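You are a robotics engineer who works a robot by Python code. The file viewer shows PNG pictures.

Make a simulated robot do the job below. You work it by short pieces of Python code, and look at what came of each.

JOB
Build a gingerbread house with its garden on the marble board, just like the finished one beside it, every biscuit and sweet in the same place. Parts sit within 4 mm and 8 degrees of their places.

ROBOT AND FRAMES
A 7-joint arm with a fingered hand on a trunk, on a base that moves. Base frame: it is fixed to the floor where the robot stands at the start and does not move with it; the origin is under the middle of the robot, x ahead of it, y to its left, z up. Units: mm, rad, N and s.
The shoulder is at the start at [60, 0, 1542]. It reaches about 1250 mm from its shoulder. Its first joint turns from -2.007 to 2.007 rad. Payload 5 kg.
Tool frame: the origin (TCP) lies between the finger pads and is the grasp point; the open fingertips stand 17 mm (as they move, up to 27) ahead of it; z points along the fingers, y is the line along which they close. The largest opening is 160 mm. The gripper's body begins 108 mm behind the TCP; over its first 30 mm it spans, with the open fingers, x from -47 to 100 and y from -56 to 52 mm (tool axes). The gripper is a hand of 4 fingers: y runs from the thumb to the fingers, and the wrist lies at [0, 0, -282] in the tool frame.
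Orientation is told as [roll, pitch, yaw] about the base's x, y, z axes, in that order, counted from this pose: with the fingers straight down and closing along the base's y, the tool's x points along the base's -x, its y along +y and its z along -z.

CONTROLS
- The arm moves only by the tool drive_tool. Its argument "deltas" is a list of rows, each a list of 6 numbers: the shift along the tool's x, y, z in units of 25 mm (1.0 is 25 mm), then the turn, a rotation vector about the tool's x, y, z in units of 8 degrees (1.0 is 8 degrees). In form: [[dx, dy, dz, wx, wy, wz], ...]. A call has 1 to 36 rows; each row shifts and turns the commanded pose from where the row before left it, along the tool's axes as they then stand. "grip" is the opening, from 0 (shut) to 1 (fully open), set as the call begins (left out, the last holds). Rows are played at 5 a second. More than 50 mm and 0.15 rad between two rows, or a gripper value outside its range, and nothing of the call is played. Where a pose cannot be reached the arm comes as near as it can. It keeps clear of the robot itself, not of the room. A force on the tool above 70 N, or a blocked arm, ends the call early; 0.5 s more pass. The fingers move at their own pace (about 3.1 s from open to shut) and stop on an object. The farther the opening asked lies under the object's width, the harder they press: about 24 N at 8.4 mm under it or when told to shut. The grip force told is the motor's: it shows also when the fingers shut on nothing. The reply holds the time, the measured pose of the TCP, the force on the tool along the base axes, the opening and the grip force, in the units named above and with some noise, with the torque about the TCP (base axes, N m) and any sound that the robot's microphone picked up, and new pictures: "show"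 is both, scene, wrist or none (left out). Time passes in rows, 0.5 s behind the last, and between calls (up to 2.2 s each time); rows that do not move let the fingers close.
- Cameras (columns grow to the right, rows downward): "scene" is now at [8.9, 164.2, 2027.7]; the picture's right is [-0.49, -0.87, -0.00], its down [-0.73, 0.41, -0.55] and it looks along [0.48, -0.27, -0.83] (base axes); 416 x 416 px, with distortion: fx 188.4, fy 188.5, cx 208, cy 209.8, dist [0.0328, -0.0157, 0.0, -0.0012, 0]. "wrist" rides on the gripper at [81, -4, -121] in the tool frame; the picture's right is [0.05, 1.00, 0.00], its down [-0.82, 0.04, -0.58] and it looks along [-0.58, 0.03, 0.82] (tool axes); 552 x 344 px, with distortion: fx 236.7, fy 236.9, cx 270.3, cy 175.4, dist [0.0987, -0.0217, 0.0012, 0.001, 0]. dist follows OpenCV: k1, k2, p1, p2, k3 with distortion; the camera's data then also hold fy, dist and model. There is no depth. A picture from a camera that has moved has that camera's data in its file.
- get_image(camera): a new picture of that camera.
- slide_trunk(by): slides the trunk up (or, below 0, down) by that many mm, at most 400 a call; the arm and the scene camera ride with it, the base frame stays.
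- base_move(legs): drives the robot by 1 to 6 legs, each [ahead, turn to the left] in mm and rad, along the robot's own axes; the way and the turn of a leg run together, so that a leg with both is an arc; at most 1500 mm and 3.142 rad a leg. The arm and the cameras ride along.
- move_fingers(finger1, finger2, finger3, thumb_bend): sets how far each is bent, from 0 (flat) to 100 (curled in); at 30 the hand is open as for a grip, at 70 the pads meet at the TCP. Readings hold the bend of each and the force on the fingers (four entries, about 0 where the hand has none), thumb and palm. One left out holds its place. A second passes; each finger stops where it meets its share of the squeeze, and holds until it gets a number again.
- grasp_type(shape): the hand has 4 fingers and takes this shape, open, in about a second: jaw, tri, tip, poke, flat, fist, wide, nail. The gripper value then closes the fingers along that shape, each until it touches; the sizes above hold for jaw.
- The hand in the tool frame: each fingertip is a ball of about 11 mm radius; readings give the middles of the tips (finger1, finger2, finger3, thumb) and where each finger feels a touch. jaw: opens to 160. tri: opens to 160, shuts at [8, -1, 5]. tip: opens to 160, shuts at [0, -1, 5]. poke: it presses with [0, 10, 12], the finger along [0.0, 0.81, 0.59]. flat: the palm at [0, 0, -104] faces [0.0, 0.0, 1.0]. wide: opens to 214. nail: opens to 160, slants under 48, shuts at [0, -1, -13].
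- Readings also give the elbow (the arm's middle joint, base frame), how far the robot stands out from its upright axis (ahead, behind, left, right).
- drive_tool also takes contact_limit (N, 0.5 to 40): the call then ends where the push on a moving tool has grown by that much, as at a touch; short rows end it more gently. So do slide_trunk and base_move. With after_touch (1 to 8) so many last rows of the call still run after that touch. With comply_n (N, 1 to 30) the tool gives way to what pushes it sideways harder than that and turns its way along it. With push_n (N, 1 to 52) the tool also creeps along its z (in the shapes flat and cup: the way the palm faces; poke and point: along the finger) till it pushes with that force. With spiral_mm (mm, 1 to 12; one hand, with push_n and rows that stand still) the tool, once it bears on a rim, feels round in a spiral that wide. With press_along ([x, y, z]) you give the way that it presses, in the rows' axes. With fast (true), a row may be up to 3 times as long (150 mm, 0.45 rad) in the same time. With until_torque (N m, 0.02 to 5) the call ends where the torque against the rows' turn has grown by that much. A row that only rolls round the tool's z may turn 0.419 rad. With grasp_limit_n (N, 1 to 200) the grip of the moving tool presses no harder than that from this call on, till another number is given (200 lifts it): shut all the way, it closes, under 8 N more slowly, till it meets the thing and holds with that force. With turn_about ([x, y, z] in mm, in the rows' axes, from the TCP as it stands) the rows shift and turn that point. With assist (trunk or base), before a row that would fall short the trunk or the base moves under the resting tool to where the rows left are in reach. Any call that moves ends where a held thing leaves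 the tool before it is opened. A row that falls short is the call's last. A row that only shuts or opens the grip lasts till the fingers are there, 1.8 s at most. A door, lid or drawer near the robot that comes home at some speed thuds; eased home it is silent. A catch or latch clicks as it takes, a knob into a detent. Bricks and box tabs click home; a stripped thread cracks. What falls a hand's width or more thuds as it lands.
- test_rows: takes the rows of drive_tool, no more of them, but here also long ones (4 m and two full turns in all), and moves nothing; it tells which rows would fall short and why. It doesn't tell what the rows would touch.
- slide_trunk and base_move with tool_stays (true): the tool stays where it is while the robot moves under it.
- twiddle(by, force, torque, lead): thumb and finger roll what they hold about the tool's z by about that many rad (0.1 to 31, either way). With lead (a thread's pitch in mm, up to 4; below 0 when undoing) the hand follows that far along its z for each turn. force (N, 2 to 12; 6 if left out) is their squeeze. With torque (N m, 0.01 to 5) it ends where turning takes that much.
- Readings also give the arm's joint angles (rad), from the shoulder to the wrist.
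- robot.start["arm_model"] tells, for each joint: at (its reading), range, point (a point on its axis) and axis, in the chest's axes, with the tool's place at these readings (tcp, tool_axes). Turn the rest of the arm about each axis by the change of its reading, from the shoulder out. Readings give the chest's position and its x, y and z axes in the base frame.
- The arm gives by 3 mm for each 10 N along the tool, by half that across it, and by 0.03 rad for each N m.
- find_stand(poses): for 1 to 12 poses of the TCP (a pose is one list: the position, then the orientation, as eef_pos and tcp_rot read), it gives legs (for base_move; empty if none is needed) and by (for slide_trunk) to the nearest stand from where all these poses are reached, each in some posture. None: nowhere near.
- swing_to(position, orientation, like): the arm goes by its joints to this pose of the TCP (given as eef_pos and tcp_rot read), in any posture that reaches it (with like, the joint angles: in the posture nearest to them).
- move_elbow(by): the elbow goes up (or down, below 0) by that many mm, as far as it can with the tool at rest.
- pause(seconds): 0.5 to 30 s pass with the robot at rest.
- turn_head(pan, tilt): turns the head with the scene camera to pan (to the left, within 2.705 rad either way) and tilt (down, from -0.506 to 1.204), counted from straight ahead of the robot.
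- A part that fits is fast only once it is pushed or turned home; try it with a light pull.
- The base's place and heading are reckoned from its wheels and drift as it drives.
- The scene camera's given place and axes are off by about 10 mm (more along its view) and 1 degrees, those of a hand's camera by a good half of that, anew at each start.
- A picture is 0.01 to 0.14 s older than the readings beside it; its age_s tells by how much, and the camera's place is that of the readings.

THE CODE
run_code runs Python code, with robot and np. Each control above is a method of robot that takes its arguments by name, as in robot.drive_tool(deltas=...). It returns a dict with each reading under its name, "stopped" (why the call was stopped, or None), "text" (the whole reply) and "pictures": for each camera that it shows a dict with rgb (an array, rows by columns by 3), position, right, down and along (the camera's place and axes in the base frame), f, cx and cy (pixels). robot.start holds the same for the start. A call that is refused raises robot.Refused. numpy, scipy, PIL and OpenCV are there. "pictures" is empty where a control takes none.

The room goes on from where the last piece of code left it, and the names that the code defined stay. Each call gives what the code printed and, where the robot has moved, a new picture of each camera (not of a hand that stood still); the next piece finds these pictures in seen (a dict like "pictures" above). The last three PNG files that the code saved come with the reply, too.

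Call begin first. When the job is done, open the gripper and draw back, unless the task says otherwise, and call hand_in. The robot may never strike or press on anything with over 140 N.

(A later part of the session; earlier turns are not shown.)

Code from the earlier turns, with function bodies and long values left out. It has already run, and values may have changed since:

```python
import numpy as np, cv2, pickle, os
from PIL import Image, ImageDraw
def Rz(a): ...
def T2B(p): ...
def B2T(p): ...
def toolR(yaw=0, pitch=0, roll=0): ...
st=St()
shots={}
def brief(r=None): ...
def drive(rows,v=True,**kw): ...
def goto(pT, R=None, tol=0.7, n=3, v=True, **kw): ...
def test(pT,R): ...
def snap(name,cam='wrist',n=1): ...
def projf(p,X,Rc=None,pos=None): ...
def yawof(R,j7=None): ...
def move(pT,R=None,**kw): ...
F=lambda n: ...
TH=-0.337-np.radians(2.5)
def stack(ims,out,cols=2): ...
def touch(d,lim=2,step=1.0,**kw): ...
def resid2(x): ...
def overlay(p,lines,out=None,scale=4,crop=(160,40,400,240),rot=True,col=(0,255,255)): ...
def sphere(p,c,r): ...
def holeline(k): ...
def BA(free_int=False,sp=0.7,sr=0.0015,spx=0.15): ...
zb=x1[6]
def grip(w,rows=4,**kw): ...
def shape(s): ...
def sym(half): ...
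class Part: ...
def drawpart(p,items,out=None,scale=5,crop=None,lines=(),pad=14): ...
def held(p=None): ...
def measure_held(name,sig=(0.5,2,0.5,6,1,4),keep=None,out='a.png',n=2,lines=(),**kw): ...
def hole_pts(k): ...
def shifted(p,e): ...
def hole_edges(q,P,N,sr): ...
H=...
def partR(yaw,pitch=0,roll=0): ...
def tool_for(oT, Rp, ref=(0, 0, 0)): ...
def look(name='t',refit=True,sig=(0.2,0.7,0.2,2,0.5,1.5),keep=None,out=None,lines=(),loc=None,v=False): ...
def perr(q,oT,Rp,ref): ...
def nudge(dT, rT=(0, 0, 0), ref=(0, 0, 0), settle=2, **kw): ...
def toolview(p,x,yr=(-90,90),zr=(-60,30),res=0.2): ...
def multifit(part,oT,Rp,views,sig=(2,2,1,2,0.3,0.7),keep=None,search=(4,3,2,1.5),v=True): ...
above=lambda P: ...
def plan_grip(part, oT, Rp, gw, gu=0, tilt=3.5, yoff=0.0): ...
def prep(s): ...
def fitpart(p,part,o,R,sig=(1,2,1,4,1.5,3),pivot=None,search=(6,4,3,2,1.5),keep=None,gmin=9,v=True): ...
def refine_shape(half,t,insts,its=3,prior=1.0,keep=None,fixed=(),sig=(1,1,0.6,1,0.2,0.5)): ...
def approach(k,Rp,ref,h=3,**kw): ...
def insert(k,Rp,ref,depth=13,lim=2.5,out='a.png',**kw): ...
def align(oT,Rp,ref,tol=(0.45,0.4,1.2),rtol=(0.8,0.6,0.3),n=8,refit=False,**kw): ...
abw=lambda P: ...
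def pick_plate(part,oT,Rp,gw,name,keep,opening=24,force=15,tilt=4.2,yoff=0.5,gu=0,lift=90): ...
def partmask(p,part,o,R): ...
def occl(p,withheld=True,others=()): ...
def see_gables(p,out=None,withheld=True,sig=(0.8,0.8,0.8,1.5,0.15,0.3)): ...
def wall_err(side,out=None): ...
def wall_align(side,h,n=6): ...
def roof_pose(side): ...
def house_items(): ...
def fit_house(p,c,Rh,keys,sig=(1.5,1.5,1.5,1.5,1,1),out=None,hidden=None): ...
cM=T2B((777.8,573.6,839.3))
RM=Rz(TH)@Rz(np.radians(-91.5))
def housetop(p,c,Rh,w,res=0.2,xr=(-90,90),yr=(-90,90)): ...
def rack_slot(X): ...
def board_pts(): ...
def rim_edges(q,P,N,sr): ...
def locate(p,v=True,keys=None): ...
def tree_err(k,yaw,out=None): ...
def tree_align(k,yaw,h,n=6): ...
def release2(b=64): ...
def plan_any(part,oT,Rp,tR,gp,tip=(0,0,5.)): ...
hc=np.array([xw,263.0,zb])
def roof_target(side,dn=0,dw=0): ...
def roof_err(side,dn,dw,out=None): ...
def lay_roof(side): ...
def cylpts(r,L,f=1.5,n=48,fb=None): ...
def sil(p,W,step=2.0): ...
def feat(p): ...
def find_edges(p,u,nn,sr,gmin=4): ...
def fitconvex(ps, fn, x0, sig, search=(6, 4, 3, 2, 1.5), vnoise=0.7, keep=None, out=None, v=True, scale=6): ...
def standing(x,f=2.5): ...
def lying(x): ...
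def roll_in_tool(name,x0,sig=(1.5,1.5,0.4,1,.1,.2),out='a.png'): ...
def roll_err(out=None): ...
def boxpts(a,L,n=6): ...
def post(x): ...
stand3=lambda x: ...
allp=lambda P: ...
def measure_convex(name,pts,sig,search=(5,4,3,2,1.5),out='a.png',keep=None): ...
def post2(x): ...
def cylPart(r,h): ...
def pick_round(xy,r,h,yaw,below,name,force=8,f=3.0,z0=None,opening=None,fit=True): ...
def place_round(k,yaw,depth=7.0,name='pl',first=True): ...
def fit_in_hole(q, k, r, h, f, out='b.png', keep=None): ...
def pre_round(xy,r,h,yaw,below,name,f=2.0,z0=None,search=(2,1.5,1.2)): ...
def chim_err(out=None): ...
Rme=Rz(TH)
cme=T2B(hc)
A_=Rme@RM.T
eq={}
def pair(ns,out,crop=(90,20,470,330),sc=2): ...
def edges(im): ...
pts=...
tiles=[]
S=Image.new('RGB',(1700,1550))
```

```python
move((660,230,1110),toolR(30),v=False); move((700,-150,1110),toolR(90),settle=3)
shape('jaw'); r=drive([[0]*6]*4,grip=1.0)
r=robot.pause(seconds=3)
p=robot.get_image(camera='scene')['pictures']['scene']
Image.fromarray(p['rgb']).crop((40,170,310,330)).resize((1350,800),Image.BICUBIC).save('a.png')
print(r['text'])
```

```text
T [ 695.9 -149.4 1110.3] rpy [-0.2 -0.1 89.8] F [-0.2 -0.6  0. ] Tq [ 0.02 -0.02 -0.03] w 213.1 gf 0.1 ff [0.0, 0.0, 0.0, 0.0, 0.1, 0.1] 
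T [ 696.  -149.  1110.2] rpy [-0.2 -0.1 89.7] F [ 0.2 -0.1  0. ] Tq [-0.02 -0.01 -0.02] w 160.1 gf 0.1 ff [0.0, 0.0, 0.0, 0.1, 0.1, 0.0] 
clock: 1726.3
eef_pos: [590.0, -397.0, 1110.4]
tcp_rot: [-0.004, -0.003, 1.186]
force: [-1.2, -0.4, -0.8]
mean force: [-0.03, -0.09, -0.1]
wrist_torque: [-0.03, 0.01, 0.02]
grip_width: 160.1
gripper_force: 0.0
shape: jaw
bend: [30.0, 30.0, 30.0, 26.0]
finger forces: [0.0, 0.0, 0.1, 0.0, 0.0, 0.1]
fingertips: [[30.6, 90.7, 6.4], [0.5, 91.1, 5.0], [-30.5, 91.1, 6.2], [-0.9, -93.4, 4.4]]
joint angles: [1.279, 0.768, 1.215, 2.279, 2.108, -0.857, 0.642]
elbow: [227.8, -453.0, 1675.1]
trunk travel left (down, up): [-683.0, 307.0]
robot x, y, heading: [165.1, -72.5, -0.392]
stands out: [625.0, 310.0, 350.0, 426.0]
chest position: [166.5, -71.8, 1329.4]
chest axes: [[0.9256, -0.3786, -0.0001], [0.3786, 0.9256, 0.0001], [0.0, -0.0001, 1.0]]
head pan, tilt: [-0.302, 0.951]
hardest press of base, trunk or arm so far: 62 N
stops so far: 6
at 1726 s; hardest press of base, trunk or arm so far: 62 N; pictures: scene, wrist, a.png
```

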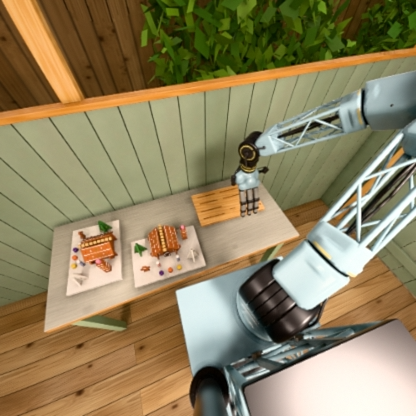

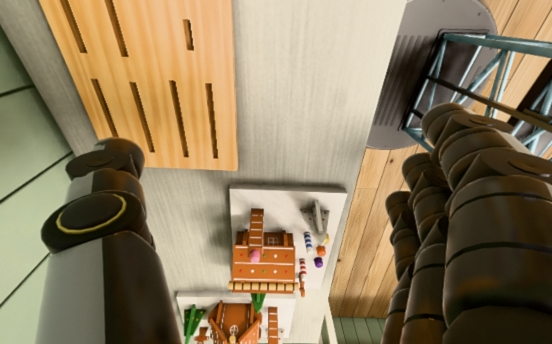

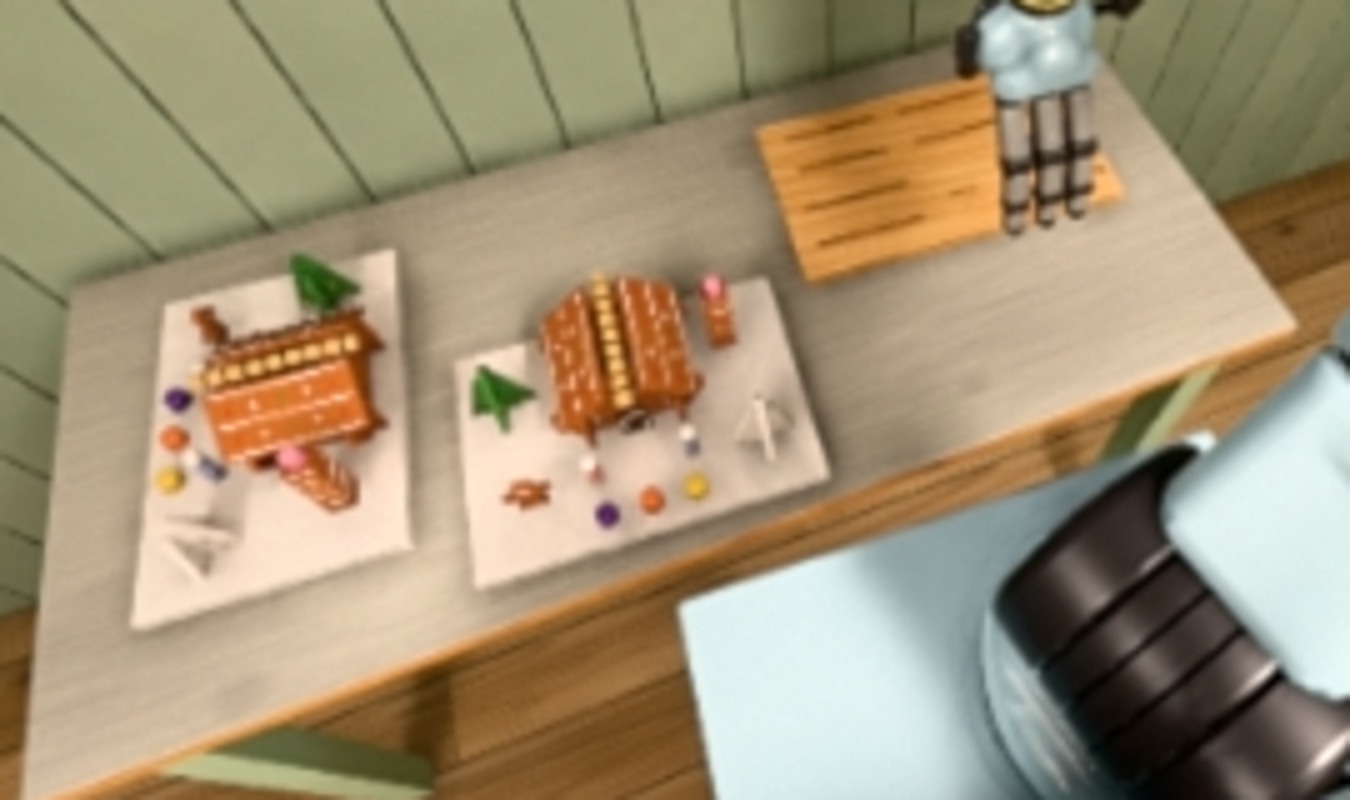

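Request:
hand_in()

```text
Handed in.
```

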